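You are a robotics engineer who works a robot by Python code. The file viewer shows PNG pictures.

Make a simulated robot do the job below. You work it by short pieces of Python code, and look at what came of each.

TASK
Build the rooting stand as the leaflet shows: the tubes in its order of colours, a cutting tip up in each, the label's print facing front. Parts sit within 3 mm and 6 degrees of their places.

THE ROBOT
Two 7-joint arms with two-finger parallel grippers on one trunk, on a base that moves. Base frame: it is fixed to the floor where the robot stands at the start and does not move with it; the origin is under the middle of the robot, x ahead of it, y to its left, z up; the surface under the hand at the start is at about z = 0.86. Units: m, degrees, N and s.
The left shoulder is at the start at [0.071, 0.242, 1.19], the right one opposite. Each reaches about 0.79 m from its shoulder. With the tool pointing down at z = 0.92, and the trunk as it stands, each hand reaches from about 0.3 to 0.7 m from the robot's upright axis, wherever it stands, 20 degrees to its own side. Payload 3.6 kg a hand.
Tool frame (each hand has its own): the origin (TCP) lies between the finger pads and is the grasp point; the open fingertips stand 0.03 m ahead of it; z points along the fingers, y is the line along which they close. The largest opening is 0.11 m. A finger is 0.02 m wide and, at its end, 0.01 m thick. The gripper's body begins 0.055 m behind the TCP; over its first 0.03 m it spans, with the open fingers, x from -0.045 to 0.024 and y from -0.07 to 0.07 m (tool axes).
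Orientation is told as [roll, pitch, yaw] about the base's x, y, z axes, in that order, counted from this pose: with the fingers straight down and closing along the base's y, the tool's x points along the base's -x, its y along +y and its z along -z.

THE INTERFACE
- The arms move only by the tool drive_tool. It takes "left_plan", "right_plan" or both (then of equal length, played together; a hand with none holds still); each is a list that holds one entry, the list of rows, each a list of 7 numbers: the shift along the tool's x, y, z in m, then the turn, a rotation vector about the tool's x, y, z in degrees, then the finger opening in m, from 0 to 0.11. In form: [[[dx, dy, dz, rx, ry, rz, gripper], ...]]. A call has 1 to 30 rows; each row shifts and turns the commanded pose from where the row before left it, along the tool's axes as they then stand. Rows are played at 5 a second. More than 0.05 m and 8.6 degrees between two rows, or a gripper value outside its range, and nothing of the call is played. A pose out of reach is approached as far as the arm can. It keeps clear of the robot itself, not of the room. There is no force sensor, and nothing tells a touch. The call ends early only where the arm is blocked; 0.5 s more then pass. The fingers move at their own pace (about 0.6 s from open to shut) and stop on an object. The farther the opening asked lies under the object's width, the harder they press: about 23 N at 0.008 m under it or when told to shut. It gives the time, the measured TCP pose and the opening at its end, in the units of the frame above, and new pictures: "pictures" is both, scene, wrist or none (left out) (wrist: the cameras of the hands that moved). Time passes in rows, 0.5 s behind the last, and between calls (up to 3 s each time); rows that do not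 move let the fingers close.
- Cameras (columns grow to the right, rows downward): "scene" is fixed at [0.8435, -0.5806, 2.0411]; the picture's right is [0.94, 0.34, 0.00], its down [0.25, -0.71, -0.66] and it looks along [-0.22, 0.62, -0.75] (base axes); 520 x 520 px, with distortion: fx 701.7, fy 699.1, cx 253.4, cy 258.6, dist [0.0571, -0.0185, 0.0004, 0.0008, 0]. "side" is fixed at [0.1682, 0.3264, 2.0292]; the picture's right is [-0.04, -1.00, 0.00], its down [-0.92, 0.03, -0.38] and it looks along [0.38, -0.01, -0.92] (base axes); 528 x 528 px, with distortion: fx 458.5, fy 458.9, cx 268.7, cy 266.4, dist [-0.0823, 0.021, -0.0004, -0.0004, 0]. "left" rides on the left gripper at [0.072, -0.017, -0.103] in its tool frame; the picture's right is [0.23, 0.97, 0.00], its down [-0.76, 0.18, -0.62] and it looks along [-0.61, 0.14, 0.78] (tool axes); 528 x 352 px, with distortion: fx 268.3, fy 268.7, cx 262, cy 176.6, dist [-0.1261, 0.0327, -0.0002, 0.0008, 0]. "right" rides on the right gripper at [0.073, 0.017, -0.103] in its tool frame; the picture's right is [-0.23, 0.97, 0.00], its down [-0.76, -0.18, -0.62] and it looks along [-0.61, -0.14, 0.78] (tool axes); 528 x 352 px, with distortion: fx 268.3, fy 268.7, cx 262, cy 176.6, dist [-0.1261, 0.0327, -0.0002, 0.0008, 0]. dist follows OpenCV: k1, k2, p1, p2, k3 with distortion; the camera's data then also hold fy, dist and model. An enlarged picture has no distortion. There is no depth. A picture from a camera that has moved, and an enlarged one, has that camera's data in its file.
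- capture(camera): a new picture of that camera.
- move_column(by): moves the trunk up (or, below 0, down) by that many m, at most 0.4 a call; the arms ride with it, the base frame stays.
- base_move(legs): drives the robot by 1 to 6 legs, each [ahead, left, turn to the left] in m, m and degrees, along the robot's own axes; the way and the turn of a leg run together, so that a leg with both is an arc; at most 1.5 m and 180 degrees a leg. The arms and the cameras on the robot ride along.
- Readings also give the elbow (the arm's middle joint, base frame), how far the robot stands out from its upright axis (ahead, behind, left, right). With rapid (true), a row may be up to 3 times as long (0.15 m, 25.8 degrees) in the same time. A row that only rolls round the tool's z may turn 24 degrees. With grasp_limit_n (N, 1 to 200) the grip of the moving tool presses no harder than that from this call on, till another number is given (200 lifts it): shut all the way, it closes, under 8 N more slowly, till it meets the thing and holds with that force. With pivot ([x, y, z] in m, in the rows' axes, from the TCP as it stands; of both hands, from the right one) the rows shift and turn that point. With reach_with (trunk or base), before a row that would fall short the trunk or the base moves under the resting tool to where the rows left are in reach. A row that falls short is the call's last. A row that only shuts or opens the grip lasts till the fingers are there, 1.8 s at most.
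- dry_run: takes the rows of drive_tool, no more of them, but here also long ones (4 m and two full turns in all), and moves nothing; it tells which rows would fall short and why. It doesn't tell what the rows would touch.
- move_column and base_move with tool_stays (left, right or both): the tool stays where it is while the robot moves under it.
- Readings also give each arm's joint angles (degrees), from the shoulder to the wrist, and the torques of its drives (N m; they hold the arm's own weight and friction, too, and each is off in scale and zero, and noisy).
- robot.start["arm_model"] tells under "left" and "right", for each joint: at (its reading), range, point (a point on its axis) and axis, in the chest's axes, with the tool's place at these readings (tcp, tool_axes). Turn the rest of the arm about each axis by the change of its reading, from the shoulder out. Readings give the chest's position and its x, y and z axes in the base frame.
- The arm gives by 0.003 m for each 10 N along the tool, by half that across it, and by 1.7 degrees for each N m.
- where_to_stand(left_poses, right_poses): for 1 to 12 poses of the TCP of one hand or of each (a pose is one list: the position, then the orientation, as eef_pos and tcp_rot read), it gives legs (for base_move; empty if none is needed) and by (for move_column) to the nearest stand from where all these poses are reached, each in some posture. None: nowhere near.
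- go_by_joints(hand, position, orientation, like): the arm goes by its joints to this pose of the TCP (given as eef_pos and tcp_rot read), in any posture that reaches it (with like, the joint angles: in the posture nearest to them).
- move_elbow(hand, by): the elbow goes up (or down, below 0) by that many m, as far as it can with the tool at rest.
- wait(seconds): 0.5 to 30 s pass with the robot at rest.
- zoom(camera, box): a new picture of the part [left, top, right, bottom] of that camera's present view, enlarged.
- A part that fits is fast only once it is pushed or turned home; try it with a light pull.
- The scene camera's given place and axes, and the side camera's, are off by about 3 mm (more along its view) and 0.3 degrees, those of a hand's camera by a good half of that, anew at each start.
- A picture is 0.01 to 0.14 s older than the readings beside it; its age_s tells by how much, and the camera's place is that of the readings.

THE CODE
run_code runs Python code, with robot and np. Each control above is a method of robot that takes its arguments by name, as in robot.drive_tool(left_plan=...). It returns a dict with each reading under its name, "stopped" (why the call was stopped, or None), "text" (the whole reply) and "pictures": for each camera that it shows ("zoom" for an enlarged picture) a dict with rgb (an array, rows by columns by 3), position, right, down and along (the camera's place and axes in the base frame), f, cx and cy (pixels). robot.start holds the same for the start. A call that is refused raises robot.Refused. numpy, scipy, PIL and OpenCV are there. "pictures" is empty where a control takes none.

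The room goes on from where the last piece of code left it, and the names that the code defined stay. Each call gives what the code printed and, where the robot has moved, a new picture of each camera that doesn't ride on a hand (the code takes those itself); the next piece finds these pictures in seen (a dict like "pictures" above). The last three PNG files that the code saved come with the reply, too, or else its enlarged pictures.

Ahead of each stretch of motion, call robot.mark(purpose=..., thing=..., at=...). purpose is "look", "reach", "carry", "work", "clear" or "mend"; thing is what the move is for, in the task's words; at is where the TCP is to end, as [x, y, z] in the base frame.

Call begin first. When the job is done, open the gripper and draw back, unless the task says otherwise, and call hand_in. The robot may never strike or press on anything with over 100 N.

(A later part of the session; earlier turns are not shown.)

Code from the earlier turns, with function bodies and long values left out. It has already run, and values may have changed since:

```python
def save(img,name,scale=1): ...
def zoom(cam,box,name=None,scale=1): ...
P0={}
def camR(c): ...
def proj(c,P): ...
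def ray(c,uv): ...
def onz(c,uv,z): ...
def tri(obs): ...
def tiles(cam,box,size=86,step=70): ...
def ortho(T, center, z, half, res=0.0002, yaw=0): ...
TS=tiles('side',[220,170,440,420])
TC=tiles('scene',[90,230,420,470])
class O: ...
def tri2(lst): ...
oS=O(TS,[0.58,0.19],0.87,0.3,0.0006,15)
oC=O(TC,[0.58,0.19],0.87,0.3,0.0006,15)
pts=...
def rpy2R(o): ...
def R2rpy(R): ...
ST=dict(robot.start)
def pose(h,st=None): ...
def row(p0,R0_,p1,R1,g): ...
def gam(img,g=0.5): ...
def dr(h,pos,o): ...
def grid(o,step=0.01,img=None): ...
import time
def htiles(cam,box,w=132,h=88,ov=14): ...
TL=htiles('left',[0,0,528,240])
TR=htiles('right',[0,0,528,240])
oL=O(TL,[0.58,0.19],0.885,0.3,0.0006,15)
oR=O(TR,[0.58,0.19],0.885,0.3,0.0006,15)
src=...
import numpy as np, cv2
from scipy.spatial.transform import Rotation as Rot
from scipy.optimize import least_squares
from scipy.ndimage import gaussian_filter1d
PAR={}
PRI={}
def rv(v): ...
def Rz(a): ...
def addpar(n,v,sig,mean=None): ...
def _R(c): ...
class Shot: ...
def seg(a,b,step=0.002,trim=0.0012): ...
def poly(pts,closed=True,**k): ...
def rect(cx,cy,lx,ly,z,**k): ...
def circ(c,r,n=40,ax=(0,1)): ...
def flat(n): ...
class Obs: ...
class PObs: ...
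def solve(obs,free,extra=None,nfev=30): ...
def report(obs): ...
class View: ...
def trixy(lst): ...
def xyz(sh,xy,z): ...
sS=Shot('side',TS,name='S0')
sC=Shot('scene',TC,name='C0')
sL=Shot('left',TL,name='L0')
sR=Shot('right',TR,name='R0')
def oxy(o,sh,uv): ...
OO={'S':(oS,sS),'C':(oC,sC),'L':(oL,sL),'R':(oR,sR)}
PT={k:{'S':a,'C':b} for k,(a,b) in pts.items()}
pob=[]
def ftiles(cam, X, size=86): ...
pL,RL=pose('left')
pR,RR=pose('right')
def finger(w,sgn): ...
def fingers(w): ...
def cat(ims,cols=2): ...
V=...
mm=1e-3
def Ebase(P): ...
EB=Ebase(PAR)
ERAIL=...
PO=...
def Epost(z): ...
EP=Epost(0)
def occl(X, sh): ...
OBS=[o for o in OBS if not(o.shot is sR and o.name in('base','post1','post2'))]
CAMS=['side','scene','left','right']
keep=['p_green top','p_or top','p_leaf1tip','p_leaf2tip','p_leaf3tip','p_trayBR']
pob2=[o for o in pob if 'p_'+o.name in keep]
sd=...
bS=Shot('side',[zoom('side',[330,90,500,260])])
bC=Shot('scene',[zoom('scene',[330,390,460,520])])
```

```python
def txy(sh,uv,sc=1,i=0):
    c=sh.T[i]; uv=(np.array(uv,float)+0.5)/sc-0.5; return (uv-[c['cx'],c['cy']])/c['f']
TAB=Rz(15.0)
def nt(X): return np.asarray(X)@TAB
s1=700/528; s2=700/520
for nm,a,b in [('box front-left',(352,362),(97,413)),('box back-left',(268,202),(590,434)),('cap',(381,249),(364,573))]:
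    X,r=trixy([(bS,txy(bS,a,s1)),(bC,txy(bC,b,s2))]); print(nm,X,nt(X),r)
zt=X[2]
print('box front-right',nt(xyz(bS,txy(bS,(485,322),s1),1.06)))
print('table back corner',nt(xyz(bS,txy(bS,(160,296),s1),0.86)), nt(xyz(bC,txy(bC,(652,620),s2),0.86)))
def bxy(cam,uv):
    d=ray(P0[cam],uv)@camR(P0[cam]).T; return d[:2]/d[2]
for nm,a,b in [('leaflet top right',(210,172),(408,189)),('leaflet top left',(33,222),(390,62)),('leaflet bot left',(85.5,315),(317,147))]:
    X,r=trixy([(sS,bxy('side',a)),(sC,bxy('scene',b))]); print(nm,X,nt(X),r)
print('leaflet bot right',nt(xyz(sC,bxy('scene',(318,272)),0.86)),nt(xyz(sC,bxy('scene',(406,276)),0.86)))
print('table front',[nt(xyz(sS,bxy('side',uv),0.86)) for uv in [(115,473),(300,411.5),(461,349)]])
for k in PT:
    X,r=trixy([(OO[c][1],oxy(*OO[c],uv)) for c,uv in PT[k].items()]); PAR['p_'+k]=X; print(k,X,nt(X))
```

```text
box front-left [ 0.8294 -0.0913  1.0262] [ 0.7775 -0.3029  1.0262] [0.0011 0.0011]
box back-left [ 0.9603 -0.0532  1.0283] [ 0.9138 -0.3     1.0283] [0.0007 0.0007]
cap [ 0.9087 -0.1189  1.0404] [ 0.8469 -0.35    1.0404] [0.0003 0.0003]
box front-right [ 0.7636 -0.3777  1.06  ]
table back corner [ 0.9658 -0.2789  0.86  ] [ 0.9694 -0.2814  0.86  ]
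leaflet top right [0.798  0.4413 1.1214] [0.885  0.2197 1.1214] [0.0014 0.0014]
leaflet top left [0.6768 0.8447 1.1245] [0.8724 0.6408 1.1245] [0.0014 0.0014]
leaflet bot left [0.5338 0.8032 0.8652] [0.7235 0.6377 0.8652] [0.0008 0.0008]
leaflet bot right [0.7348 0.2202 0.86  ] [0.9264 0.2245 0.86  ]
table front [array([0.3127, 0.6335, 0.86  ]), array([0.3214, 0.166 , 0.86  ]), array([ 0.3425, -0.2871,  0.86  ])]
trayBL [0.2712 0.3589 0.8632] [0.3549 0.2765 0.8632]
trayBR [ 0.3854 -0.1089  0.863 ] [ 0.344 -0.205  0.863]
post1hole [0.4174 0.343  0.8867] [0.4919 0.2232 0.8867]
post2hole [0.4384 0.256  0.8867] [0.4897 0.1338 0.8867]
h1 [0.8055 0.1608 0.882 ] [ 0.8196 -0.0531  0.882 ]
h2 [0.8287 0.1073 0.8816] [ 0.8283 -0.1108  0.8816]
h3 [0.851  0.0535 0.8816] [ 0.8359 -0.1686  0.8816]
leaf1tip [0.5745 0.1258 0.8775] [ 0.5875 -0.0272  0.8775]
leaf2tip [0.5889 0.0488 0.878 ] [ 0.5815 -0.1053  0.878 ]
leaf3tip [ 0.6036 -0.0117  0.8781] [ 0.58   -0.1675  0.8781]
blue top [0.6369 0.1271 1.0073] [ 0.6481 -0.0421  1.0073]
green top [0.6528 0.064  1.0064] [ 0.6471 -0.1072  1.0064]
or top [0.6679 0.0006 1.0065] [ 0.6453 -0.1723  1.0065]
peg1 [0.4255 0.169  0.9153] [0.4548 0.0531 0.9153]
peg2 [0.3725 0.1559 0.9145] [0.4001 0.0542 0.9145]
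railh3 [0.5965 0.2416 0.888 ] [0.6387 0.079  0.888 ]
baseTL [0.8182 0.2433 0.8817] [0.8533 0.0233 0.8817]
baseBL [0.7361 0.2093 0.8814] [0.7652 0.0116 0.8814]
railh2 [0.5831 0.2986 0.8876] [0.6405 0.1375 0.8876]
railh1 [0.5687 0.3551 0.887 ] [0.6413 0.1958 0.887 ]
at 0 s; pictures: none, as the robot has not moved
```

```python
src=r'''
import numpy as np
from scipy.spatial.transform import Rotation as Rot
def rodr(a,t):
    K=np.array([[0,-a[2],a[1]],[a[2],0,-a[0]],[-a[1],a[0],0]]); return np.eye(3)+np.sin(t)*K+(1-np.cos(t))*K@K
def logR(R):
    v=np.array([R[2,1]-R[1,2],R[0,2]-R[2,0],R[1,0]-R[0,1]])/2; s=np.linalg.norm(v); c=(np.trace(R)-1)/2
    if s<1e-6: return v if c>0 else Rot.from_matrix(R).as_rotvec()
    return v/s*np.arctan2(s,c)
class Arm:
    def __init__(s,m):
        s.q0=np.radians(m['at']); s.lim=np.radians(m['range']); s.pt=np.array(m['point']); s.ax=np.array(m['axis']); s.ax/=np.linalg.norm(s.ax,axis=1,keepdims=True)
        s.tcp=np.array(m['tcp']); u,_,vt=np.linalg.svd(np.array(m['tool_axes']).T); s.Rt=u@vt
    def fk(s,q):
        R=np.eye(3); t=np.zeros(3); P=[]; A=[]
        for i in range(7):
            P.append(R@s.pt[i]+t); A.append(R@s.ax[i]); Q=rodr(s.ax[i],q[i]-s.q0[i]); t=t+R@(s.pt[i]-Q@s.pt[i]); R=R@Q
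        return R@s.tcp+t,R@s.Rt,np.array(P),np.array(A)
    def jac(s,q):
        p,R,P,A=s.fk(q); return p,R,np.vstack([np.cross(A,p-P).T,A.T*0.2])
    def ik(s,p1,R1,q,it=60,null=None,marg=0.0):
        q=np.array(q,float); lo=s.lim[:,0]+marg; hi=s.lim[:,1]-marg
        for k in range(it):
            p,R,J=s.jac(q); e=np.r_[p1-p,0.2*logR(R1@R.T)]; n=np.linalg.norm(e)
            if n<1e-5 and (null is None or k>it//2): break
            if n>0.08: e*=0.08/n
            W=np.ones(7)
            for rep in range(2):
                Jw=J*W; Ji=Jw.T@np.linalg.inv(Jw@Jw.T+(1e-6+min(n,0.05)*2e-2)*np.eye(6)); d=Ji@e
                if null is not None and k<it-8: d=d+W*((np.eye(7)-np.linalg.pinv(Jw)@Jw)@null(q))
                b=((q<=lo+1e-6)&(d<0))|((q>=hi-1e-6)&(d>0))
                if not b.any(): break
                W[b]=0
            q=np.clip(q+d,lo,hi)
        p,R,_,_=s.fk(q)
        return q,np.linalg.norm(np.r_[p1-p,0.2*logR(R1@R.T)])
    def margin(s,q): return np.degrees(np.minimum(q-s.lim[:,0],s.lim[:,1]-q))
'''
open('kin.py','w').write(src); exec(src)
AR=Arm(robot.start['arm_model']['right']); AL=Arm(robot.start['arm_model']['left'])
TAB=Rz(16.85); N_=TAB[:,0]; T_=TAB[:,1]; W_=np.array([0,0,1.])
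def chest(n,t,turn,by):
    pit=np.interp(by,[-.3,-.2,-.1,0,.1,.2,.45],[31,21.8,14,8.2,4,1.6,0.3])
    Rb=Rz(16.85+turn); Rc=Rb@Rot.from_euler('y',pit,degrees=True).as_matrix()
    return n*N_+t*T_+Rb@[0.337*np.sin(np.radians(pit)),0,1.1921+by],Rc
def chest_now(st=None):
    st=st or ST; u,_,vt=np.linalg.svd(np.array(st['chest axes']).T); return np.array(st['chest position']),u@vt
pc,Rc=chest_now(); p,R,P_,A_=AR.fk(np.radians(ST['right_joint angles'])); print(pc+Rc@p,ST['right_eef_pos'],R2rpy(Rc@R),pc+Rc@P_[3],ST['right_elbow'])
def frame(z,x):
    z=np.array(z,float); z/=np.linalg.norm(z); x=np.array(x,float); x=x-z*(x@z); x/=np.linalg.norm(x); return np.array([x,np.cross(z,x),z]).T
def sd_(a): return np.sin(np.radians(a))
def cd_(a): return np.cos(np.radians(a))
A_t=Rz(13.6)[:,0]; B_t=Rz(13.6)[:,1]; RB=Rz(PAR['base'][3]); U_=RB[:,0]; V_=RB[:,1]; PB=PAR['base'][:3].copy()
def G(pt,z,x,zg): 
    R=frame(z,x); return np.array(pt)-zg*R[:,2],R
K={}
al=40
for cs,sx in (('B',1),('A',-1)):
    for i in (1,2): K['post%d pick %s'%(i,cs)]=G(PAR['post%d'%i][:3]+0.045*A_t-0.006*W_,-cd_(al)*W_-sd_(al)*A_t,sx*A_t,0.018)
    K['rpost leanL '+cs]=G(PB-0.108*V_+0.045*W_,-cd_(al)*V_-sd_(al)*W_,sx*W_,0.018)
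    K['lpost leanL '+cs]=G(PB+0.108*V_+0.045*W_,-cd_(al)*V_-sd_(al)*W_,sx*W_,0.018)
    K['lpost leanR '+cs]=G(PB+0.108*V_+0.045*W_,cd_(al)*V_-sd_(al)*W_,sx*W_,0.018)
plab=np.array([0.497,0.283,0.90])
for nm,xa,xb in (('camL',B_t,V_),('camR',-B_t,-V_),('camNear',-A_t,-U_),('camFar',A_t,U_)):
    K['label pick '+nm]=G(plab,-W_,xa,0.02); K['label place '+nm]=G(PB-0.0345*U_+0.025*W_,-W_,xb,0.02)
    if nm in('camL','camR'):
        K['rail pick '+nm]=G(PAR['rail'][:3]-0.006*W_,-W_,xa,0.018); K['rail place '+nm]=G(PB+0.13*W_,-W_,xb,0.018)
K['rpeg']=G(PB-0.16*V_+0.098*W_,sd_(18)*V_-cd_(18)*W_,-V_,0.025)
K['lpeg']=G(PB+0.16*V_+0.098*W_,-sd_(30)*V_-cd_(30)*W_,V_,0.025)
for az in (0,45,90,135,180,-135,-90):
    d=Rz(13.6+az)[:,0]
    K['peg1 pick az%d'%az]=G(PAR['p_peg1']-0.008*W_,cd_(18)*d-sd_(18)*W_,W_,0.025)
for cs,sx in (('camNear',-1),('camFar',1)):
    K['leaf2 pick '+cs]=G(PAR['p_leaf2tip']-0.05*A_t,-cd_(15)*W_-sd_(15)*A_t,sx*A_t,0.022)
    K['leaf place '+cs]=G(PB+0.30*W_,cd_(15)*U_-sd_(15)*W_,sx*W_,0.022)
rng=np.random.default_rng(0)
def allsol(p,R,ch,n=14):
    pc,Rc=ch; p1=Rc.T@(p-pc); R1=Rc.T@R; S=[]
    mid=AR.lim.mean(1); half=(AR.lim[:,1]-AR.lim[:,0])/2
    null=lambda q:-0.15*((q-mid)/half)**5-0.02*(q-mid)/half
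    for i in range(n):
        q=mid+half*rng.uniform(-.85,.85,7); q[:4]=np.radians([rng.uniform(40,140),rng.uniform(10,80),rng.uniform(-120,0),rng.uniform(50,110)])
        q,e=AR.ik(p1,R1,q,70,null)
        if e<1e-3 and not any(np.abs(q-s)[4:].max()<0.7 for s in S): S.append(q)
    return S
ch=chest(0.04,-0.08,55,-0.05)
t0=time.time()
for k,(p,R) in K.items():
    S=allsol(p,R,ch,10); print(k)
    for q in sorted(S,key=lambda q:-AR.margin(q).min())[:3]:
        el=ch[0]+ch[1]@AR.fk(q)[2][3]; print('     ',np.degrees(q).round().astype(int),'m=%d'%AR.margin(q).min(),'elbow',(el@TAB).round(2))
print(time.time()-t0)
```

```text
[ 0.4366 -0.0794  1.1911] [0.4383, -0.0794, 1.1917] [-0.0516  0.0229 -0.0164] [ 0.3162 -0.3413  1.3572] [0.3176, -0.3435, 1.3581]
post1 pick B
      [ 87  47 -87  89 -87  92  66] m=55 elbow [ 0.59 -0.08  1.08]
      [  72   44  -65   89  143 -106  -48] m=20 elbow [ 0.57 -0.09  1.03]
      [122 -23 144  89  37 106 -25] m=0 elbow [0.36 0.14 1.22]
post2 pick B
      [ 72  62 -72 107 -94  96  68] m=36 elbow [ 0.59 -0.17  1.06]
      [ 68  61 -67 107 143 -98 -52] m=20 elbow [ 0.59 -0.18  1.05]
rpost leanL B
      [ 66  23  59  63  61 106  30] m=46 elbow [ 0.54 -0.04  0.99]
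      [100  19 105  63  15  66  61] m=41 elbow [0.55 0.01 1.13]
      [  53   34   38   63  -10 -131  -63] m=33 elbow [ 0.54 -0.11  0.97]
lpost leanL B
      [ 80  11  54  39  40 125  46] m=34 elbow [0.52 0.04 1.05]
      [  82   10   58   39  -59 -122  -47] m=33 elbow [0.52 0.04 1.05]
      [  96   45 -100   39  121 -148    9] m=16 elbow [ 0.59 -0.07  1.11]
lpost leanR B
      [  72   86  -74   59  -55   78 -109] m=57 elbow [ 0.57 -0.29  1.12]
      [ -37  120  -21   59 -121  -79   82] m=27 elbow [ 0.59 -0.2   1.22]
      [ 22  71   7  59 141 -96 135] m=22 elbow [ 0.56 -0.28  1.05]
post1 pick A
      [  88   47  -89   89  -85   91 -114] m=55 elbow [ 0.59 -0.08  1.09]
      [  77   46  -72   89  144 -101  128] m=19 elbow [ 0.58 -0.09  1.05]
      [ 122  -23  144   89  -75 -106   43] m=0 elbow [0.36 0.14 1.22]
post2 pick A
      [  79   63  -81  107  -89   91 -112] m=36 elbow [ 0.59 -0.17  1.08]
      [ 77  63 -78 107 144 -93 124] m=19 elbow [ 0.59 -0.17  1.08]
rpost leanL A
      [  63   25   55   63  -43 -111  101] m=47 elbow [ 0.54 -0.05  0.98]
      [  91   17   93   63   31   74 -129] m=40 elbow [0.55 0.01 1.09]
      [ 118   75 -130   63 -159  125  -97] m=4 elbow [ 0.59 -0.24  1.15]
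lpost leanL A
      [  87    8   75   39  -81 -113  130] m=31 elbow [0.52 0.05 1.07]
      [ 107   40 -136   39 -136  129  -95] m=10 elbow [ 0.58 -0.05  1.15]
      [  87   44  -74   39  146  164 -130] m=0 elbow [ 0.58 -0.07  1.09]
lpost leanR A
      [ 23  80 -10  59 -75  85  76] m=57 elbow [ 0.56 -0.29  1.08]
      [-31 110  -8  59  -6  73  49] m=34 elbow [ 0.58 -0.24  1.2 ]
      [  26   64   17   60  133 -106  -39] m=31 elbow [ 0.55 -0.26  1.02]
label pick camL
      [  96   62  -89  111 -127  106  -16] m=33 elbow [ 0.6  -0.16  1.12]
      [  90   62  -81  111  120 -110 -127] m=33 elbow [ 0.6  -0.16  1.11]
label place camL
      [  71   91  -65   78 -121  103  -87] m=43 elbow [ 0.56 -0.31  1.14]
      [ 126   24  119   78   35   71 -147] m=24 elbow [ 0.56 -0.03  1.24]
      [  47   92  -41   78  124 -102  157] m=14 elbow [ 0.56 -0.31  1.14]
rail pick camL
      [  94   63  -89   95 -126  102  -32] m=38 elbow [ 0.6  -0.17  1.12]
      [  67   59  -52   95  116 -123 -140] m=31 elbow [ 0.59 -0.16  1.05]
      [ 49  42 -18  95 158 164 -87] m=0 elbow [ 0.55 -0.13  0.97]
rail place camL
      [ 113   23   87   62  -62 -115   91] m=46 elbow [ 0.56 -0.01  1.2 ]
      [ -9 114  -2  62 -88  98 -97] m=32 elbow [ 0.56 -0.25  1.25]
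      [ 109   83  -82   62 -145  132 -110] m=19 elbow [ 0.58 -0.27  1.15]
label pick camR
      [  94   62  -87  111  120 -107   52] m=33 elbow [ 0.6  -0.16  1.12]
      [  85   61  -75  111 -135  114  159] m=12 elbow [ 0.6  -0.16  1.1 ]
label place camR
      [ 98  17  91  78  58 109   9] m=39 elbow [0.55 0.02 1.12]
      [  44   92  -39   78  124 -102  -23] m=39 elbow [ 0.56 -0.31  1.14]
      [ -38  146  -47   78 -141  -58  -95] m=0 elbow [ 0.56 -0.09  1.28]
rail pick camR
      [  71   60  -58   95  116 -119   38] m=45 elbow [ 0.59 -0.17  1.06]
      [  75  -23   64   95  -17 -134  -45] m=0 elbow [0.36 0.13 1.02]
      [ 76 -23  64  95  63 134  35] m=0 elbow [0.36 0.13 1.02]
rail place camR
      [110  23  84  62  43 118  13] m=45 elbow [ 0.56 -0.01  1.19]
      [  86   81  -53   62  130 -138  -10] m=25 elbow [ 0.58 -0.27  1.14]
      [ 117   83  -92   62 -141  130   71] m=22 elbow [ 0.57 -0.27  1.16]
label pick camNear
      [ 105   62 -101  111 -121  100 -103] m=33 elbow [ 0.6  -0.16  1.15]
      [ 102   62  -97  111  120 -102  139] m=32 elbow [ 0.6  -0.16  1.14]
label place camNear
      [  75   91  -69   78  124 -103   68] m=40 elbow [ 0.56 -0.31  1.14]
      [  86   18   80   78  -29 -126    1] m=38 elbow [0.55 0.01 1.07]
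      [-33 142 -42  78  -4  55 153] m=5 elbow [ 0.56 -0.12  1.29]
label pick camFar
      [  97   62  -91  111 -126  105   74] m=33 elbow [ 0.6  -0.16  1.13]
      [  91   62  -83  111  120 -110  -38] m=33 elbow [ 0.6  -0.16  1.11]
label place camFar
      [  69   91  -63   78 -120  103    3] m=43 elbow [ 0.56 -0.31  1.14]
      [  88   91  -81   78  124 -104 -112] m=40 elbow [ 0.56 -0.31  1.14]
      [ 98  17  91  78  58 109 -81] m=39 elbow [0.55 0.02 1.12]
rpeg
      [ 113   68   79   15  -27 -132  -74] m=13 elbow [ 0.58 -0.25  1.16]
      [  90   79  -19   15   99 -138  -56] m=13 elbow [ 0.58 -0.27  1.15]
      [ 119   82  -92   15 -133  128   28] m=13 elbow [ 0.57 -0.27  1.16]
lpeg
      [  96    8   68   42  -56 -125  130] m=30 elbow [0.52 0.06 1.12]
      [ 103    6   88   42   23  113 -128] m=28 elbow [0.51 0.07 1.15]
      [ 118   43 -129   42 -129  128  -95] m=17 elbow [ 0.58 -0.07  1.19]
peg1 pick az0
      [ -7   0 -37 140  53 120  15] m=4 elbow [ 0.23 -0.2   0.84]
      [  -8   -1  -37  140  -46 -119  -84] m=4 elbow [ 0.22 -0.2   0.84]
peg1 pick az45
peg1 pick az90
peg1 pick az135
      [ -23  119  -26  120 -129  -63   35] m=23 elbow [ 0.57 -0.23  1.24]
      [  47   98  -77  120  -19   54 -139] m=23 elbow [ 0.54 -0.33  1.16]
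      [ 121   15  140  120  -61 -127   29] m=6 elbow [0.53 0.03 1.22]
peg1 pick az180
      [  50   71  -57   96  -75  116 -144] m=27 elbow [ 0.57 -0.24  1.05]
      [ 116   66 -142   96 -164 -100   82] m=0 elbow [ 0.6  -0.19  1.15]
peg1 pick az-135
      [  96   47 -114   84 -156 -149  109] m=7 elbow [ 0.59 -0.08  1.11]
      [ 102   45 -123   84  -90  143  168] m=3 elbow [ 0.59 -0.07  1.13]
      [ 108  -21  134   84  -91 -142   23] m=2 elbow [0.38 0.15 1.15]
peg1 pick az-90
      [ 112   21 -139   91 -106  146  143] m=7 elbow [0.53 0.04 1.17]
      [ 107   25 -132   91 -162 -159   95] m=2 elbow [0.54 0.03 1.15]
leaf2 pick camNear
      [  50  113  -65  131  -96   76 -128] m=13 elbow [ 0.5  -0.36  1.22]
      [ 39 116 -58 131 127 -70  91] m=13 elbow [ 0.5  -0.35  1.25]
      [  93  -12   96  131  -52 -119  -22] m=10 elbow [0.43 0.12 1.09]
leaf place camNear
      [ 74 118 -54 121  55 -68  95] m=23 elbow [ 0.46 -0.4   1.21]
      [  52  129  -46  121 -160   56 -101] m=3 elbow [ 0.44 -0.38  1.29]
leaf2 pick camFar
      [ 14 126 -45 131 -73  50  49] m=13 elbow [ 0.51 -0.29  1.31]
      [ 77 110 -84 131 127 -89 -78] m=13 elbow [ 0.49 -0.38  1.18]
      [103 -10 104 131  51 104 -94] m=12 elbow [0.44 0.12 1.14]
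leaf place camFar
      [ 69  19  52 121 130 115 -72] m=23 elbow [ 0.53 -0.01  1.  ]
      [ -13   66   64  121   58  -97 -110] m=23 elbow [ 0.51 -0.34  1.04]
      [114  -2  79 121  -8 -86 123] m=20 elbow [0.47 0.09 1.21]
19.955708980560303
at 0 s; pictures: none, as the robot has not moved
```

```python
mid=AR.lim.mean(1); half=(AR.lim[:,1]-AR.lim[:,0])/2
def nullf(q):
    m=np.degrees(np.minimum(q-AR.lim[:,0],AR.lim[:,1]-q)); return -0.08*np.sign(q-mid)*np.exp(-m/15)
def bestP(p,R,ch,seed):
    pc,Rc=ch; q,e=AR.ik(Rc.T@(p-pc),Rc.T@R,np.radians(seed),120,nullf); return q,e
def fq(q,e=0): return str(np.degrees(q).round().astype(int))+' m=%d'%AR.margin(q).min()+(' FAIL %.3f'%e if e>1e-3 else '')
for t0_,turn,by in [(-0.08,55,-0.05),(-0.08,55,0.05),(0.0,55,0),(0.1,55,0),(0.0,40,0),(0.0,70,0)]:
    ch=chest(0.04,t0_,turn,by); print('stand',t0_,turn,by,'shoulder',((ch[0]+ch[1]@AR.pt[1])@TAB).round(3))
    for al in (40,50,60):
        print('  rpost',al,fq(*bestP(*G(PB-0.108*V_+0.045*W_,-cd_(al)*V_-sd_(al)*W_,-W_,0.018),ch,[118,75,-130,63,-150,125,-97])),
              ' pick',fq(*bestP(*G(PAR['post2'][:3]+0.045*A_t-0.006*W_,-cd_(al)*W_-sd_(al)*A_t,-A_t,0.018),ch,[88,47,-89,89,-85,91,-114])))
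```

```text
stand -0.08 55 -0.05 shoulder [ 0.286 -0.15   1.139]
  rpost 40 [ 120   75 -133   63 -158  124  -96] m=6  pick [  84   63  -87  107  -87   89 -112] m=36
  rpost 50 [ 120   80 -125   64 -156  122  -99] m=8  pick [  80   62  -85  101  -78   92 -121] m=42
  rpost 60 [ 116   84 -114   64 -152  120 -102] m=12  pick [  75   61  -83   94  -72   96 -131] m=41
stand -0.08 55 0.05 shoulder [ 0.27  -0.174  1.24 ]
  rpost 40 [  84   61 -120   40 -139  104  -87] m=25  pick [  70   54  -91   91  -87   82 -121] m=50
  rpost 50 [  86   67 -115   46 -135  100  -87] m=28  pick [  67   52  -88   82  -79   88 -133] m=38
  rpost 60 [  87   72 -110   48 -129   96  -89] m=34  pick [  63   48  -86   72  -74   98 -145] m=27
stand 0.0 55 0 shoulder [ 0.277 -0.084  1.19 ]
  rpost 40 [  99   79 -122   56 -151  108  -92] m=12  pick [  74   72  -90  111  -87   83 -119] m=32
  rpost 50 [  99   83 -114   57 -147  105  -95] m=17  pick [  70   71  -88  104  -78   87 -130] m=40
  rpost 60 [  98   87 -109   56 -140  102  -99] m=24  pick [  65   68  -86   96  -72   94 -140] m=31
stand 0.1 55 0 shoulder [0.277 0.016 1.19 ]
  rpost 40 [  89   87 -113   51 -149   97  -95] m=15  pick [  70   90  -92  121  -87   81 -128] m=22
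  rpost 50 [  91   90 -110   50 -141   94 -101] m=23  pick [  66   87  -91  113  -78   86 -139] m=30
  rpost 60 [  95   91 -109   46 -132   91 -108] m=32  pick [  61   84  -90  105  -71   93 -150] m=22
stand 0.0 40 0 shoulder [ 0.247 -0.142  1.19 ]
  rpost 40 [  94   49 -124   36 -141  105  -96] m=22  pick [  80   48  -92   97  -90   91 -123] m=46
  rpost 50 [  97   54 -119   40 -137  103  -98] m=26  pick [  77   46  -91   89  -84   97 -133] m=38
  rpost 60 [  97   58 -113   40 -132  100 -101] m=32  pick [  73   44  -90   81  -79  105 -143] m=28
stand 0.0 70 0 shoulder [ 0.29 -0.02  1.19]
  rpost 40 [  70  101 -103   61 -140   97  -86] m=23  pick [  67   97  -92  121  -78   71 -122] m=23
  rpost 50 [  79  105 -104   60 -135   94  -92] m=28  pick [  62   94  -91  113  -67   75 -136] m=30
  rpost 60 [  88  108 -106   58 -131   93 -100] m=32  pick [  58   91  -90  106  -59   82 -148] m=23
at 0 s; pictures: none, as the robot has not moved
```

```python
def boxE(lo,hi,step=0.003):
    lo=np.array(lo,float); hi=np.array(hi,float); E=[]
    for ax in range(3):
        o=[a for a in range(3) if a!=ax]
        for i in (lo,hi):
            for j in (lo,hi):
                a=lo.copy(); a[o[0]]=i[o[0]]; a[o[1]]=j[o[1]]; b=a.copy(); b[ax]=hi[ax]; E.append(seg(a,b,step,0))
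    return np.vstack(E)
GB={'body':([-.024,-.052,-.105],[.024,.052,-.055]),'small':([-.045,-.018,-.112],[-.024,.018,-.068])}
def gE(w,hand):
    E=[boxE(*b) for b in GB.values()]+[circ([0,0,z],0.04,60) for z in (-0.115,-0.135)]
    return np.vstack(E)
sC.T+=ftiles('scene',[pL+[-0.05,0,0.12],pL+[0.03,0,0.14],pR+[0.03,0,0.14]]); sS.T+=ftiles('side',[pR+[-0.04,0,0.12],pR+[0.02,0,0.16],pL+[-0.04,0,0.12],pL+[0,0,0.15]])
V=[View(sC,pL+[-0.02,0,0.08],0.1,700).gam().model((RL,pL),gE(.11,'left'),r=1),View(sC,pR+[0,0,0.08],0.1,700).gam().model((RR,pR),gE(.11,'right'),r=1),
   View(sS,pL+[-0.02,0,0.08],0.1,700).gam().model((RL,pL),gE(.11,'left'),r=1),View(sS,pR+[-0.02,0,0.08],0.1,700).gam().model((RR,pR),gE(.11,'right'),r=1)]
for v,s in zip(V,(sL,sR,sL,sR)): v.dots(v.uv(s.pos),(0,0,255),4)
save(cat([v.img for v in V]),'a.png')
```

```text
at 0 s; pictures: a.png
```

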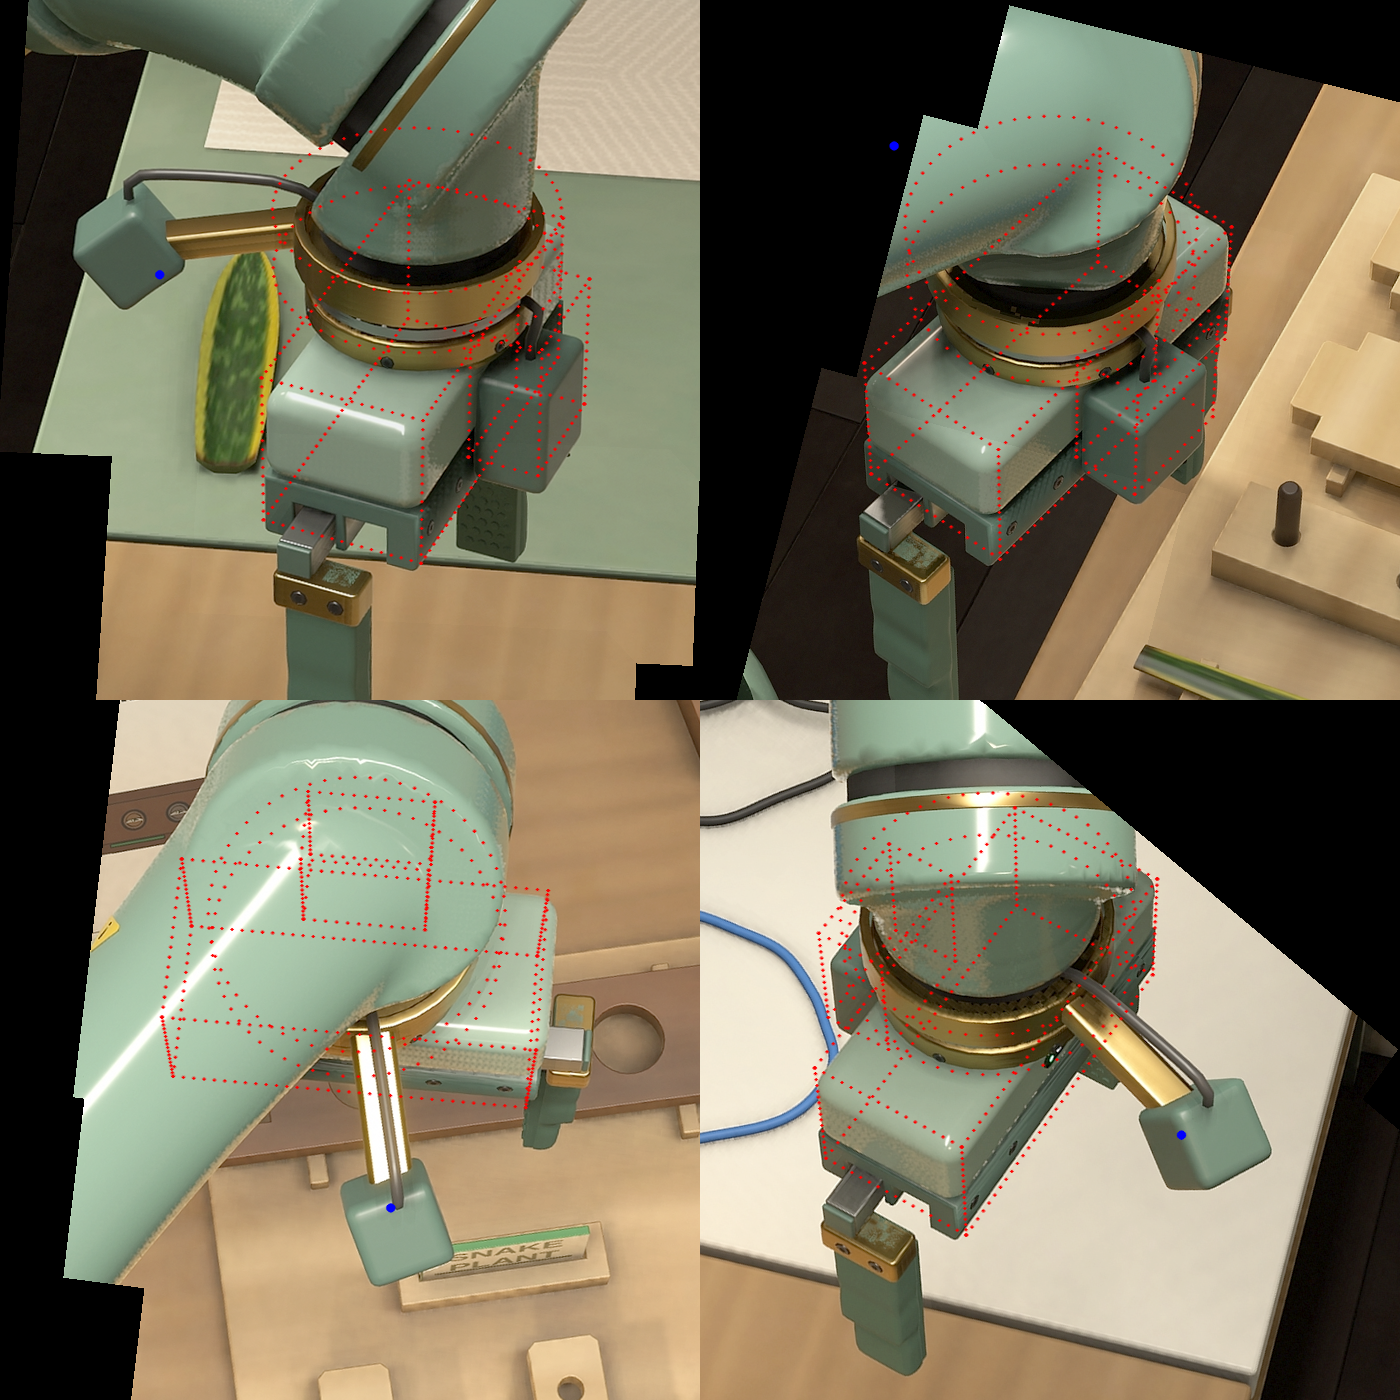

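```python
def keyposes(al=50,g1=18,g2=30,az=140,lt=0):
    K={}
    K['post1 pick']=G(PAR['post1'][:3]+0.045*A_t-0.006*W_,-cd_(al)*W_-sd_(al)*A_t,-A_t,0.018)+([88,47,-89,89,-85,91,-114],)
    K['rpost']=G(PB-0.108*V_+0.045*W_,-cd_(al)*V_-sd_(al)*W_,-W_,0.018)+([100,75,-120,63,-150,115,-97],)
    K['lpost']=G(PB+0.108*V_+0.045*W_,-cd_(al)*V_-sd_(al)*W_,-W_,0.018)+([100,45,-120,43,-135,125,-97],)
    K['label place']=G(PB-0.0345*U_+0.025*W_,-W_,V_,0.02)+([71,91,-65,78,-121,103,-87],)
    K['rail place']=G(PB+0.13*W_,-W_,V_,0.018)+([109,83,-82,62,-145,132,-110],)
    K['rpeg']=G(PB-0.16*V_+0.098*W_,sd_(g1)*V_-cd_(g1)*W_,-V_,0.025)+([119,82,-92,25,-133,128,28],)
    K['lpeg']=G(PB+0.16*V_+0.098*W_,-sd_(g2)*V_-cd_(g2)*W_,V_,0.025)+([118,43,-129,42,-129,128,-95],)
    d=Rz(13.6+az)[:,0]
    K['peg1 pick']=G(PAR['p_peg1']-0.008*W_,cd_(g1)*d-sd_(g1)*W_,W_,0.025)+([47,98,-77,120,-19,54,-139],)
    K['peg2 pick']=G(PAR['p_peg2']-0.008*W_,cd_(g2)*d-sd_(g2)*W_,W_,0.025)+([47,98,-77,120,-19,54,-139],)
    K['leaf2 pick']=G(PAR['p_leaf2tip']-0.05*A_t,-cd_(lt)*W_-sd_(lt)*A_t,-A_t,0.022)+([50,113,-65,131,-96,76,-128],)
    K['leaf place']=G(PB+0.30*W_,cd_(lt)*U_-sd_(lt)*W_,-W_,0.022)+([52,129,-46,121,-160,56,-101],)
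    K['tube hi']=G(PB+0.24*W_,-W_,V_,0.018)+([109,83,-82,62,-145,132,-110],)
    return K
for t0_,turn,by in [(-0.08,55,0),(-0.14,55,0),(-0.06,45,0),(-0.14,65,0)]:
    ch=chest(0.04,t0_,turn,by); print('stand',t0_,turn,by,'shoulder',((ch[0]+ch[1]@AR.pt[1])@TAB).round(3))
    for k,(p,R,s) in keyposes(lt=20).items():
        q,e=bestP(p,R,ch,s); el=ch[0]+ch[1]@AR.fk(q)[2][3]; print('   %-12s'%k,fq(q,e),(el@TAB).round(2))
```

```text
stand -0.08 55 0 shoulder [ 0.277 -0.164  1.19 ]
   post1 pick   [  77   41  -88   71  -80   95 -131] m=41 [ 0.56 -0.07  1.1 ]
   rpost        [ 101   74 -118   56 -145  110  -91] m=19 [ 0.58 -0.24  1.18]
   lpost        [  95   40 -120   30 -135  119  -92] m=26 [ 0.57 -0.06  1.16]
   label place  [  67   86  -70   73 -117   94  -84] m=47 [ 0.56 -0.3   1.17]
   rail place   [ 101   81  -88   60 -132  117 -101] m=32 [ 0.57 -0.27  1.2 ]
   rpeg         [  97   81  -91   14 -110  116   34] m=12 FAIL 0.002 [ 0.57 -0.27  1.19]
   lpeg         [ 103   38 -119   29 -132  123  -96] m=27 [ 0.57 -0.05  1.2 ]
   peg1 pick    [  42   87  -76  109  -27   60 -141] m=31 [ 0.55 -0.32  1.16]
   peg2 pick    [  41   91  -73  126  -43   39 -113] m=17 [ 0.54 -0.33  1.18]
   leaf2 pick   [  45  103  -69  122  -96   75 -131] m=22 [ 0.52 -0.36  1.23]
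   leaf place   [  50  121  -49  119 -162   61 -106] m=2 [ 0.46 -0.39  1.31]
   tube hi      [ 135   74 -112   52 -142  136 -116] m=22 [ 0.57 -0.25  1.25]
stand -0.14 55 0 shoulder [ 0.277 -0.224  1.19 ]
   post1 pick   [  79   27  -89   52  -81  102 -138] m=34 [ 0.53 -0.07  1.1 ]
   rpost        [ 100   66 -120   52 -141  113  -90] m=22 [ 0.59 -0.26  1.18]
   lpost        [  88   23 -128    2 -124  118 -103] m=0 FAIL 0.020 [ 0.52 -0.04  1.12]
   label place  [  72   78  -70   70 -123   99  -80] m=41 [ 0.57 -0.33  1.16]
   rail place   [ 103   73  -90   57 -130  116  -96] m=34 [ 0.58 -0.29  1.2 ]
   rpeg         [  94   86  -86   37 -107  109   54] m=34 [ 0.56 -0.36  1.19]
   lpeg         [  96   21 -130    2 -118  122 -106] m=0 FAIL 0.023 [ 0.52 -0.03  1.16]
   peg1 pick    [  45   78  -71  105  -34   56 -128] m=38 [ 0.56 -0.35  1.12]
   peg2 pick    [ 49  80 -73 122 -56  39 -95] m=22 [ 0.56 -0.35  1.13]
   leaf2 pick   [  45   92  -60  119 -103   84 -124] m=25 [ 0.54 -0.39  1.19]
   leaf place   [  26  122  -29  118 -163   65  -97] m=1 [ 0.49 -0.4   1.34]
   tube hi      [ 128   67 -109   48 -136  132 -110] m=28 [ 0.58 -0.27  1.26]
stand -0.06 45 0 shoulder [ 0.259 -0.184  1.19 ]
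   post1 pick   [  80   26  -90   61  -82  102 -137] m=35 [ 0.53 -0.07  1.1 ]
   rpost        [  98   57 -119   45 -139  107  -94] m=24 [ 0.57 -0.22  1.18]
   lpost        [  94   25 -127   21 -127  116  -95] m=18 FAIL 0.014 [ 0.54 -0.05  1.15]
   label place  [  77   71  -73   65 -126  101  -89] m=37 [ 0.55 -0.3   1.15]
   rail place   [ 104   64  -93   50 -127  114 -103] m=36 [ 0.56 -0.26  1.2 ]
   rpeg         [ 105   69 -118   17  -86  108   40] m=15 FAIL 0.011 [ 0.55 -0.29  1.19]
   lpeg         [ 102   22 -129   21 -119  118  -97] m=18 FAIL 0.016 [ 0.54 -0.04  1.19]
   peg1 pick    [  46   75  -70  104  -43   66 -128] m=40 [ 0.52 -0.34  1.11]
   peg2 pick    [  48   79  -71  122  -60   49 -101] m=22 [ 0.52 -0.35  1.13]
   leaf2 pick   [  44   88  -57  117 -108   92 -135] m=27 [ 0.5  -0.38  1.17]
   leaf place   [  23  114  -20  115 -161   61 -105] m=2 [ 0.46 -0.39  1.31]
   tube hi      [ 123   57 -107   40 -131  129 -117] m=32 [ 0.56 -0.23  1.26]
stand -0.14 65 0 shoulder [ 0.288 -0.181  1.19 ]
   post1 pick   [  76   47  -85   69  -77   94 -130] m=41 [ 0.57 -0.07  1.1 ]
   rpost        [  98   85 -112   61 -149  115  -91] m=14 [ 0.59 -0.26  1.18]
   lpost        [  95   49 -120   32 -135  121  -91] m=27 [ 0.58 -0.07  1.16]
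   label place  [  62   96  -73   76 -107   86  -77] m=50 [ 0.57 -0.31  1.2 ]
   rail place   [  96   91  -81   64 -132  118  -97] m=31 [ 0.58 -0.29  1.19]
   rpeg         [ 103  100  -94   36 -110  112   48] m=33 [ 0.56 -0.34  1.19]
   lpeg         [ 104   46 -120   30 -133  125  -95] m=27 [ 0.58 -0.06  1.2 ]
   peg1 pick    [  45   93  -83  110  -14   55 -148] m=23 [ 0.58 -0.3   1.18]
   peg2 pick    [  41   96  -76  127  -29   31 -120] m=16 [ 0.57 -0.31  1.19]
   leaf2 pick   [  48  109  -76  123  -91   67 -126] m=20 [ 0.54 -0.35  1.25]
   leaf place   [  56  128  -57  121 -163   64 -103] m=1 [ 0.47 -0.4   1.32]
   tube hi      [ 148   84 -116   57 -158  146 -120] m=5 [ 0.59 -0.27  1.23]
at 0 s; pictures: none, as the robot has not moved
```

```python
def topview(sh,c,z,half,res,yaw):
    n=int(2*half/res); ex=Rz(yaw)[:,0]; ey=Rz(yaw)[:,1]
    jj,ii=np.meshgrid(np.arange(n),np.arange(n)); X=np.array([c[0],c[1],z])+((n/2-ii)*res)[...,None]*ex+((n/2-jj)*res)[...,None]*ey
    return np.clip(sh.sample(sh.xy(X)[0])[0],0,255).astype(np.uint8)
# label
vs=[View(s,[0.497,0.283,0.89],0.06,700).gam() for s in (sS,sC,sL,sR)]
save(cat([v.img for v in vs]),'a.png'); VL=vs
vs=[View(s,[0.40,0.162,0.895],0.06,700).gam() for s in (sS,sC)]
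save(cat([v.img for v in vs]),'b.png'); VP=vs
cl=PAR['p_leaf2tip']-0.11*A_t
save(cat([topview(s,cl,0.878,0.125,0.0003,13.6) for s in (sS,sR)]),'c.png')
```

```text
at 0 s; pictures: a.png, b.png, c.png
```

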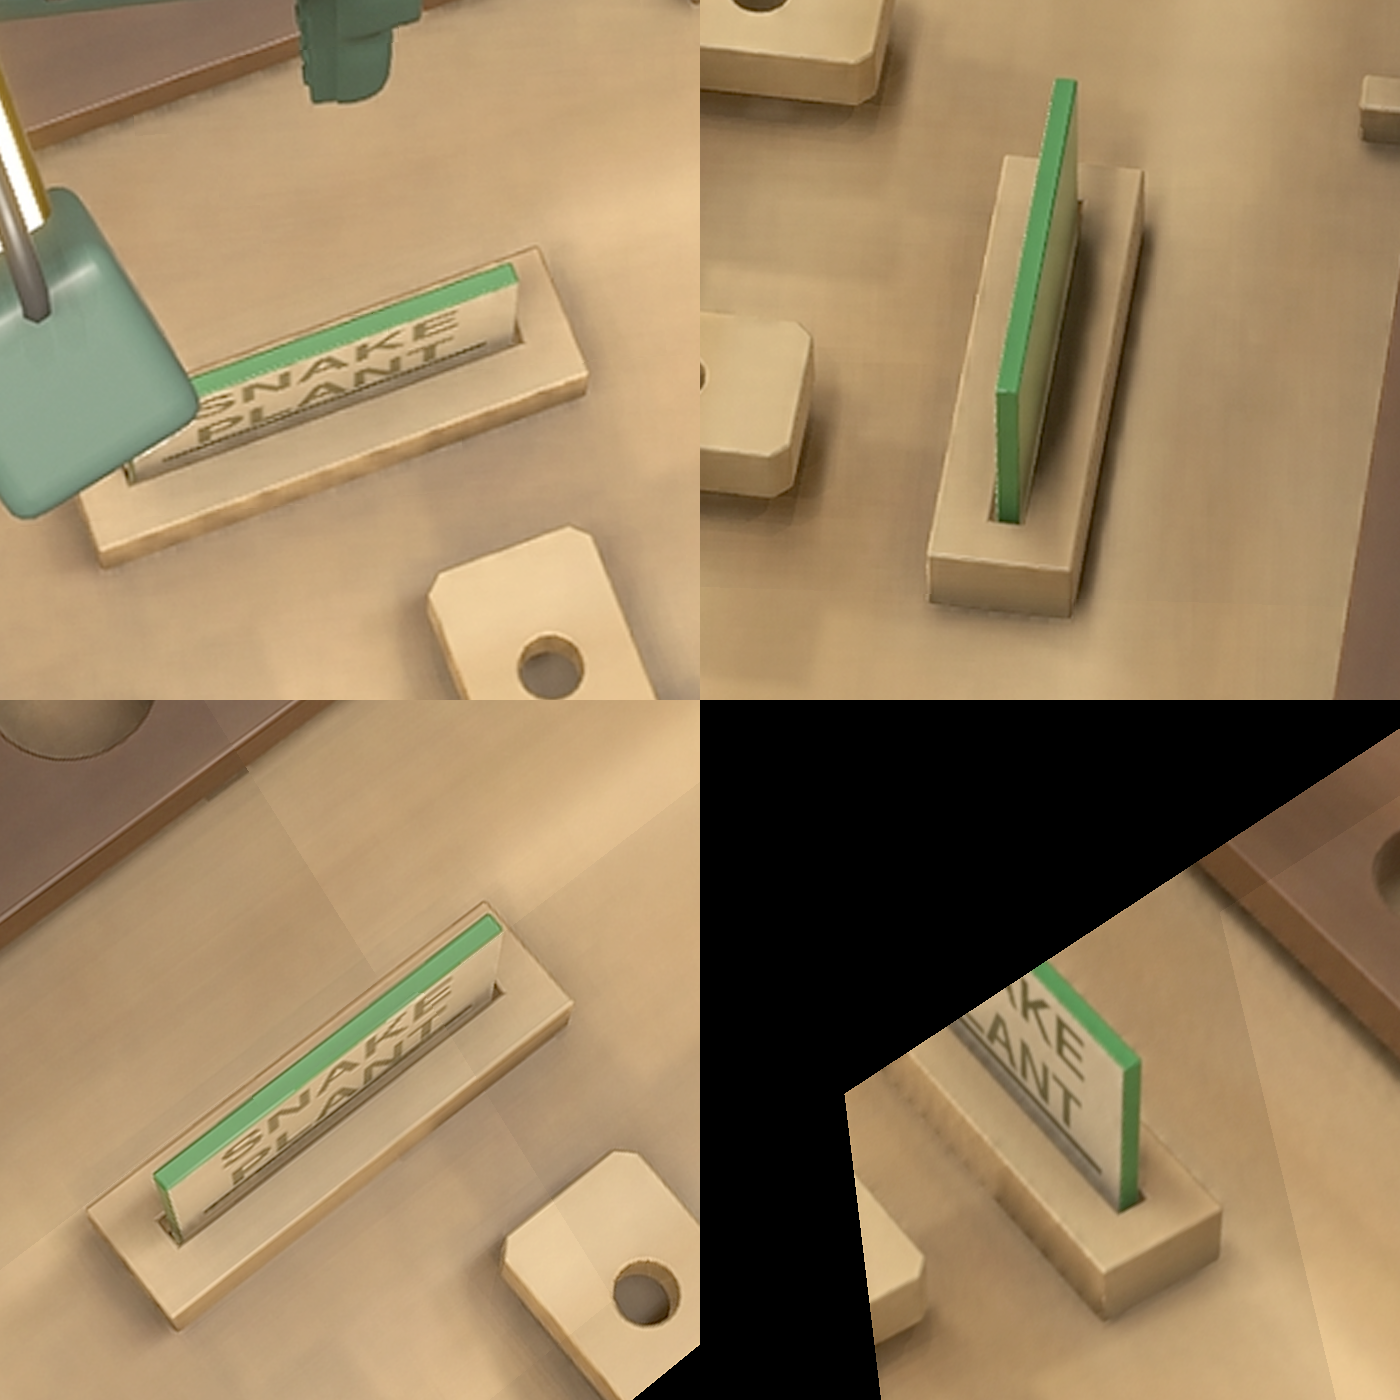

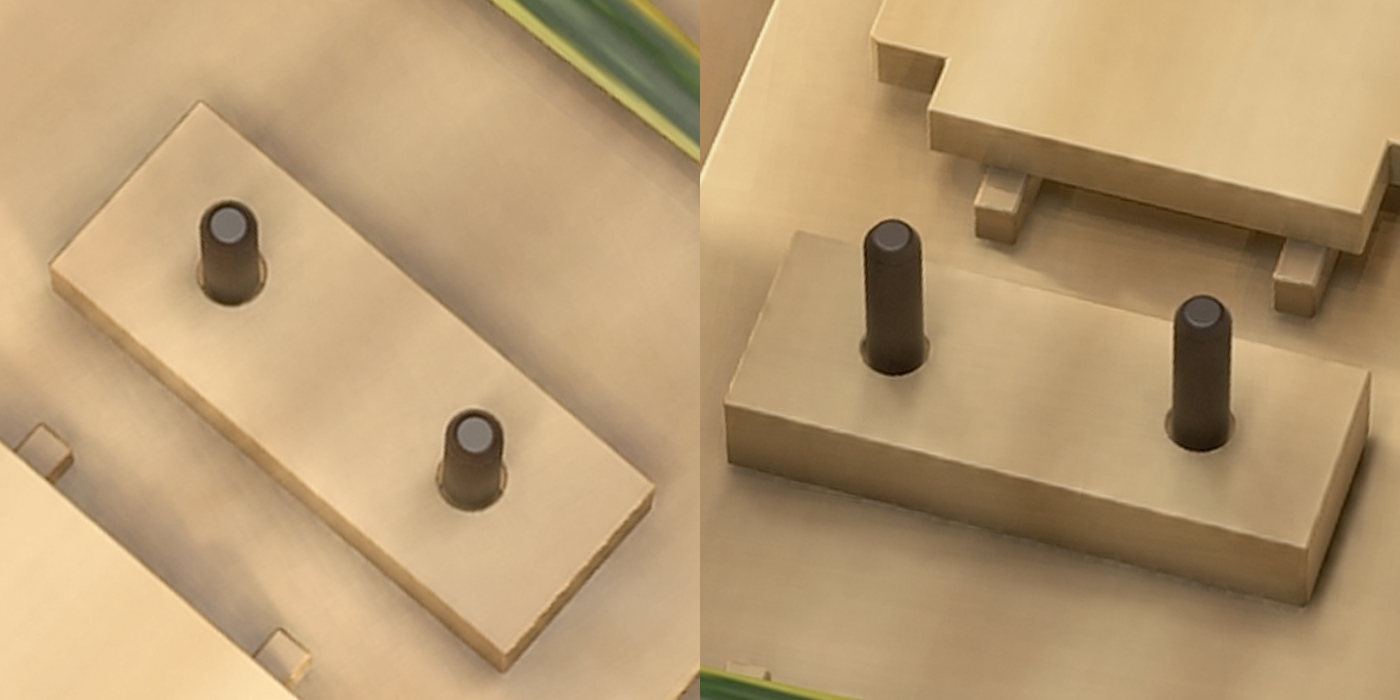

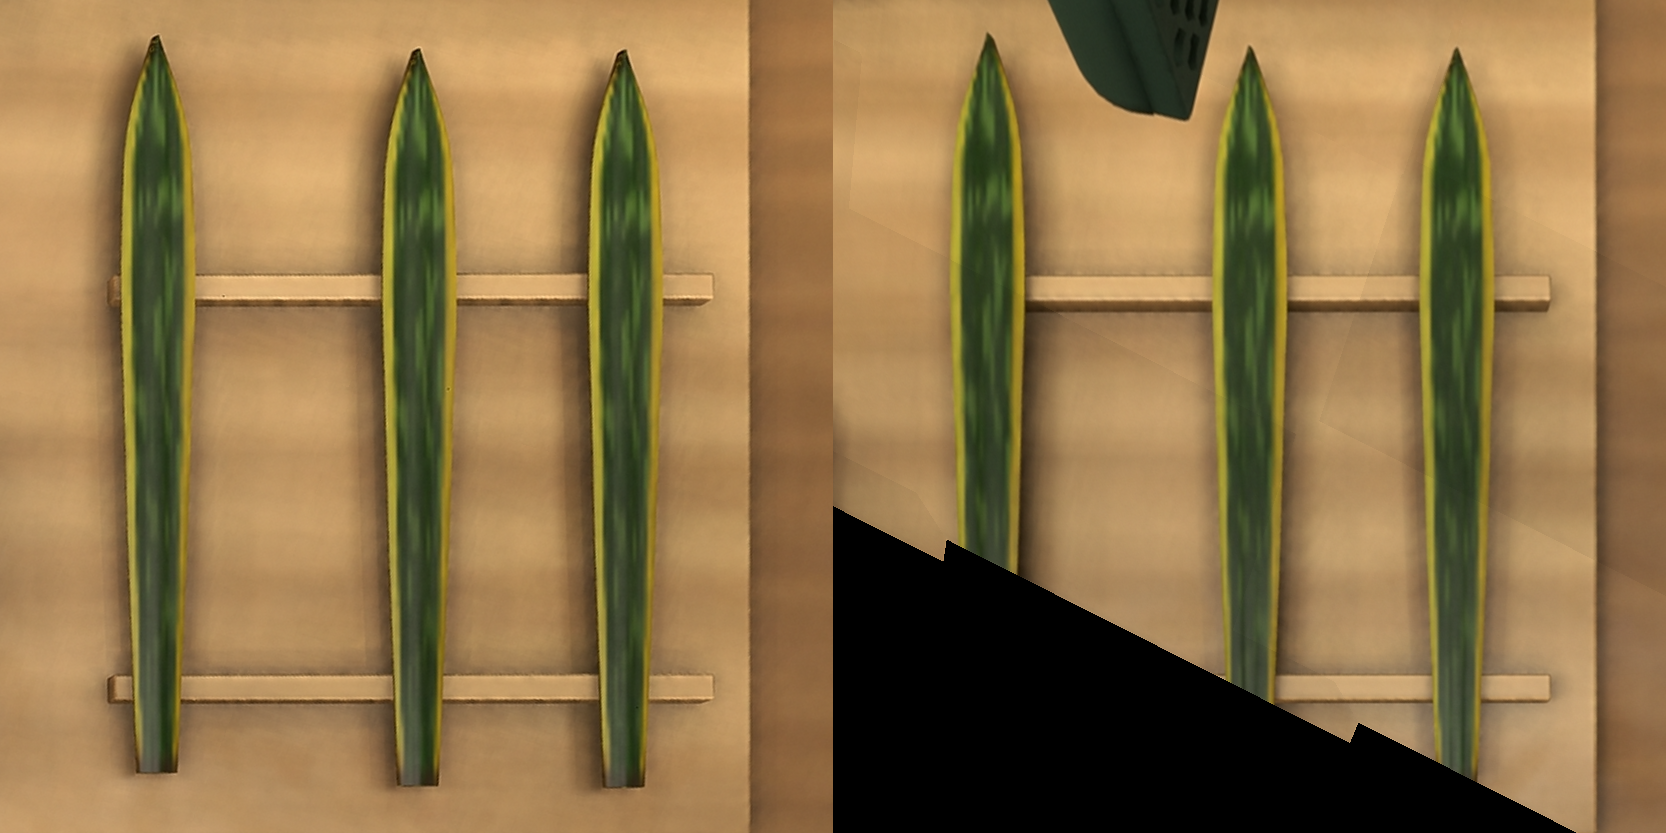

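```python
def T3(*a):
    X,r=trixy([(v.shot,v.xy(uv)) for v,uv in a]); return X,r
S_,C_,L_,Rr=VL
for nm,a in [('top front right',[(S_,(518,281)),(C_,(297,390)),(L_,(502,228)),(Rr,(424,367))]),('top back right',[(S_,(513,262)),(C_,(317,392)),(L_,(489,214)),(Rr,(441,360))]),
  ('top front left',[(C_,(357,78)),(L_,(166,492))]),('top back left',[(C_,(377,80)),(L_,(153,476))]),('holder FR',[(S_,(586,373)),(C_,(227,557)),(L_,(573,302)),(Rr,(405,570))]),('holder FR bottom',[(C_,(229,602)),(Rr,(405,619))])]:
    X,r=T3(*a); print(nm,X,X@Rz(13.6),r*1e3)
S_,C_=VP
for nm,a in [('peg1',[(S_,(228,224)),(C_,(504,312))]),('peg2',[(S_,(474,433)),(C_,(191,236))]),('blockFR',[(S_,(654,486)),(C_,(24,403))]),('blockBR',[(S_,(201,101)),(C_,(606,549))])]:
    X,r=T3(*a); print(nm,X,X@Rz(13.6),r*1e3)
    if nm.startswith('peg'): PAR['p_'+nm]=X
for k in ['leaf1tip','leaf2tip','leaf3tip','blue top','green top','or top','trayBL']: print(k,PAR['p_'+k]@Rz(13.6))
for k in ['post1','post2','rail']: print(k,PAR[k][:3]@Rz(13.6))
```

```text
top front right [0.4989 0.2544 0.9137] [0.5448 0.13   0.9137] [0.2066 0.3472 0.0898 0.4115]
top back right [0.5022 0.2551 0.9137] [0.5481 0.1298 0.9137] [0.3916 0.2053 0.3084 0.2817]
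top front left [0.4824 0.3225 0.9125] [0.5447 0.2    0.9125] [0.0422 0.0422]
top back left [0.4857 0.3233 0.9125] [0.5481 0.2    0.9125] [0.0952 0.0952]
holder FR [0.4911 0.2423 0.879 ] [0.5343 0.12   0.879 ] [0.2997 0.6104 0.2153 0.6221]
holder FR bottom [0.4914 0.2418 0.8667] [0.5345 0.1195 0.8667] [0.3463 0.3463]
peg1 [0.4259 0.1692 0.9152] [0.4537 0.0643 0.9152] [0.1345 0.1345]
peg2 [0.3722 0.156  0.9151] [0.3984 0.0641 0.9151] [0.0997 0.0997]
blockFR [0.3527 0.1313 0.8824] [0.3737 0.0447 0.8824] [0.1215 0.1215]
blockBR [0.4543 0.1559 0.8827] [0.4782 0.0447 0.8827] [0.1727 0.1727]
leaf1tip [ 0.588  -0.0128  0.8775]
leaf2tip [ 0.5839 -0.091   0.878 ]
leaf3tip [ 0.5839 -0.1533  0.8781]
blue top [ 0.6489 -0.0263  1.0073]
green top [ 0.6496 -0.0913  1.0064]
or top [ 0.6494 -0.1564  1.0065]
trayBL [0.348  0.2851 0.8632]
post1 [0.3883 0.2352 0.8863]
post2 [0.3881 0.1457 0.8866]
rail [0.6368 0.153  0.8874]
at 0 s; pictures: none, as the robot has not moved
```

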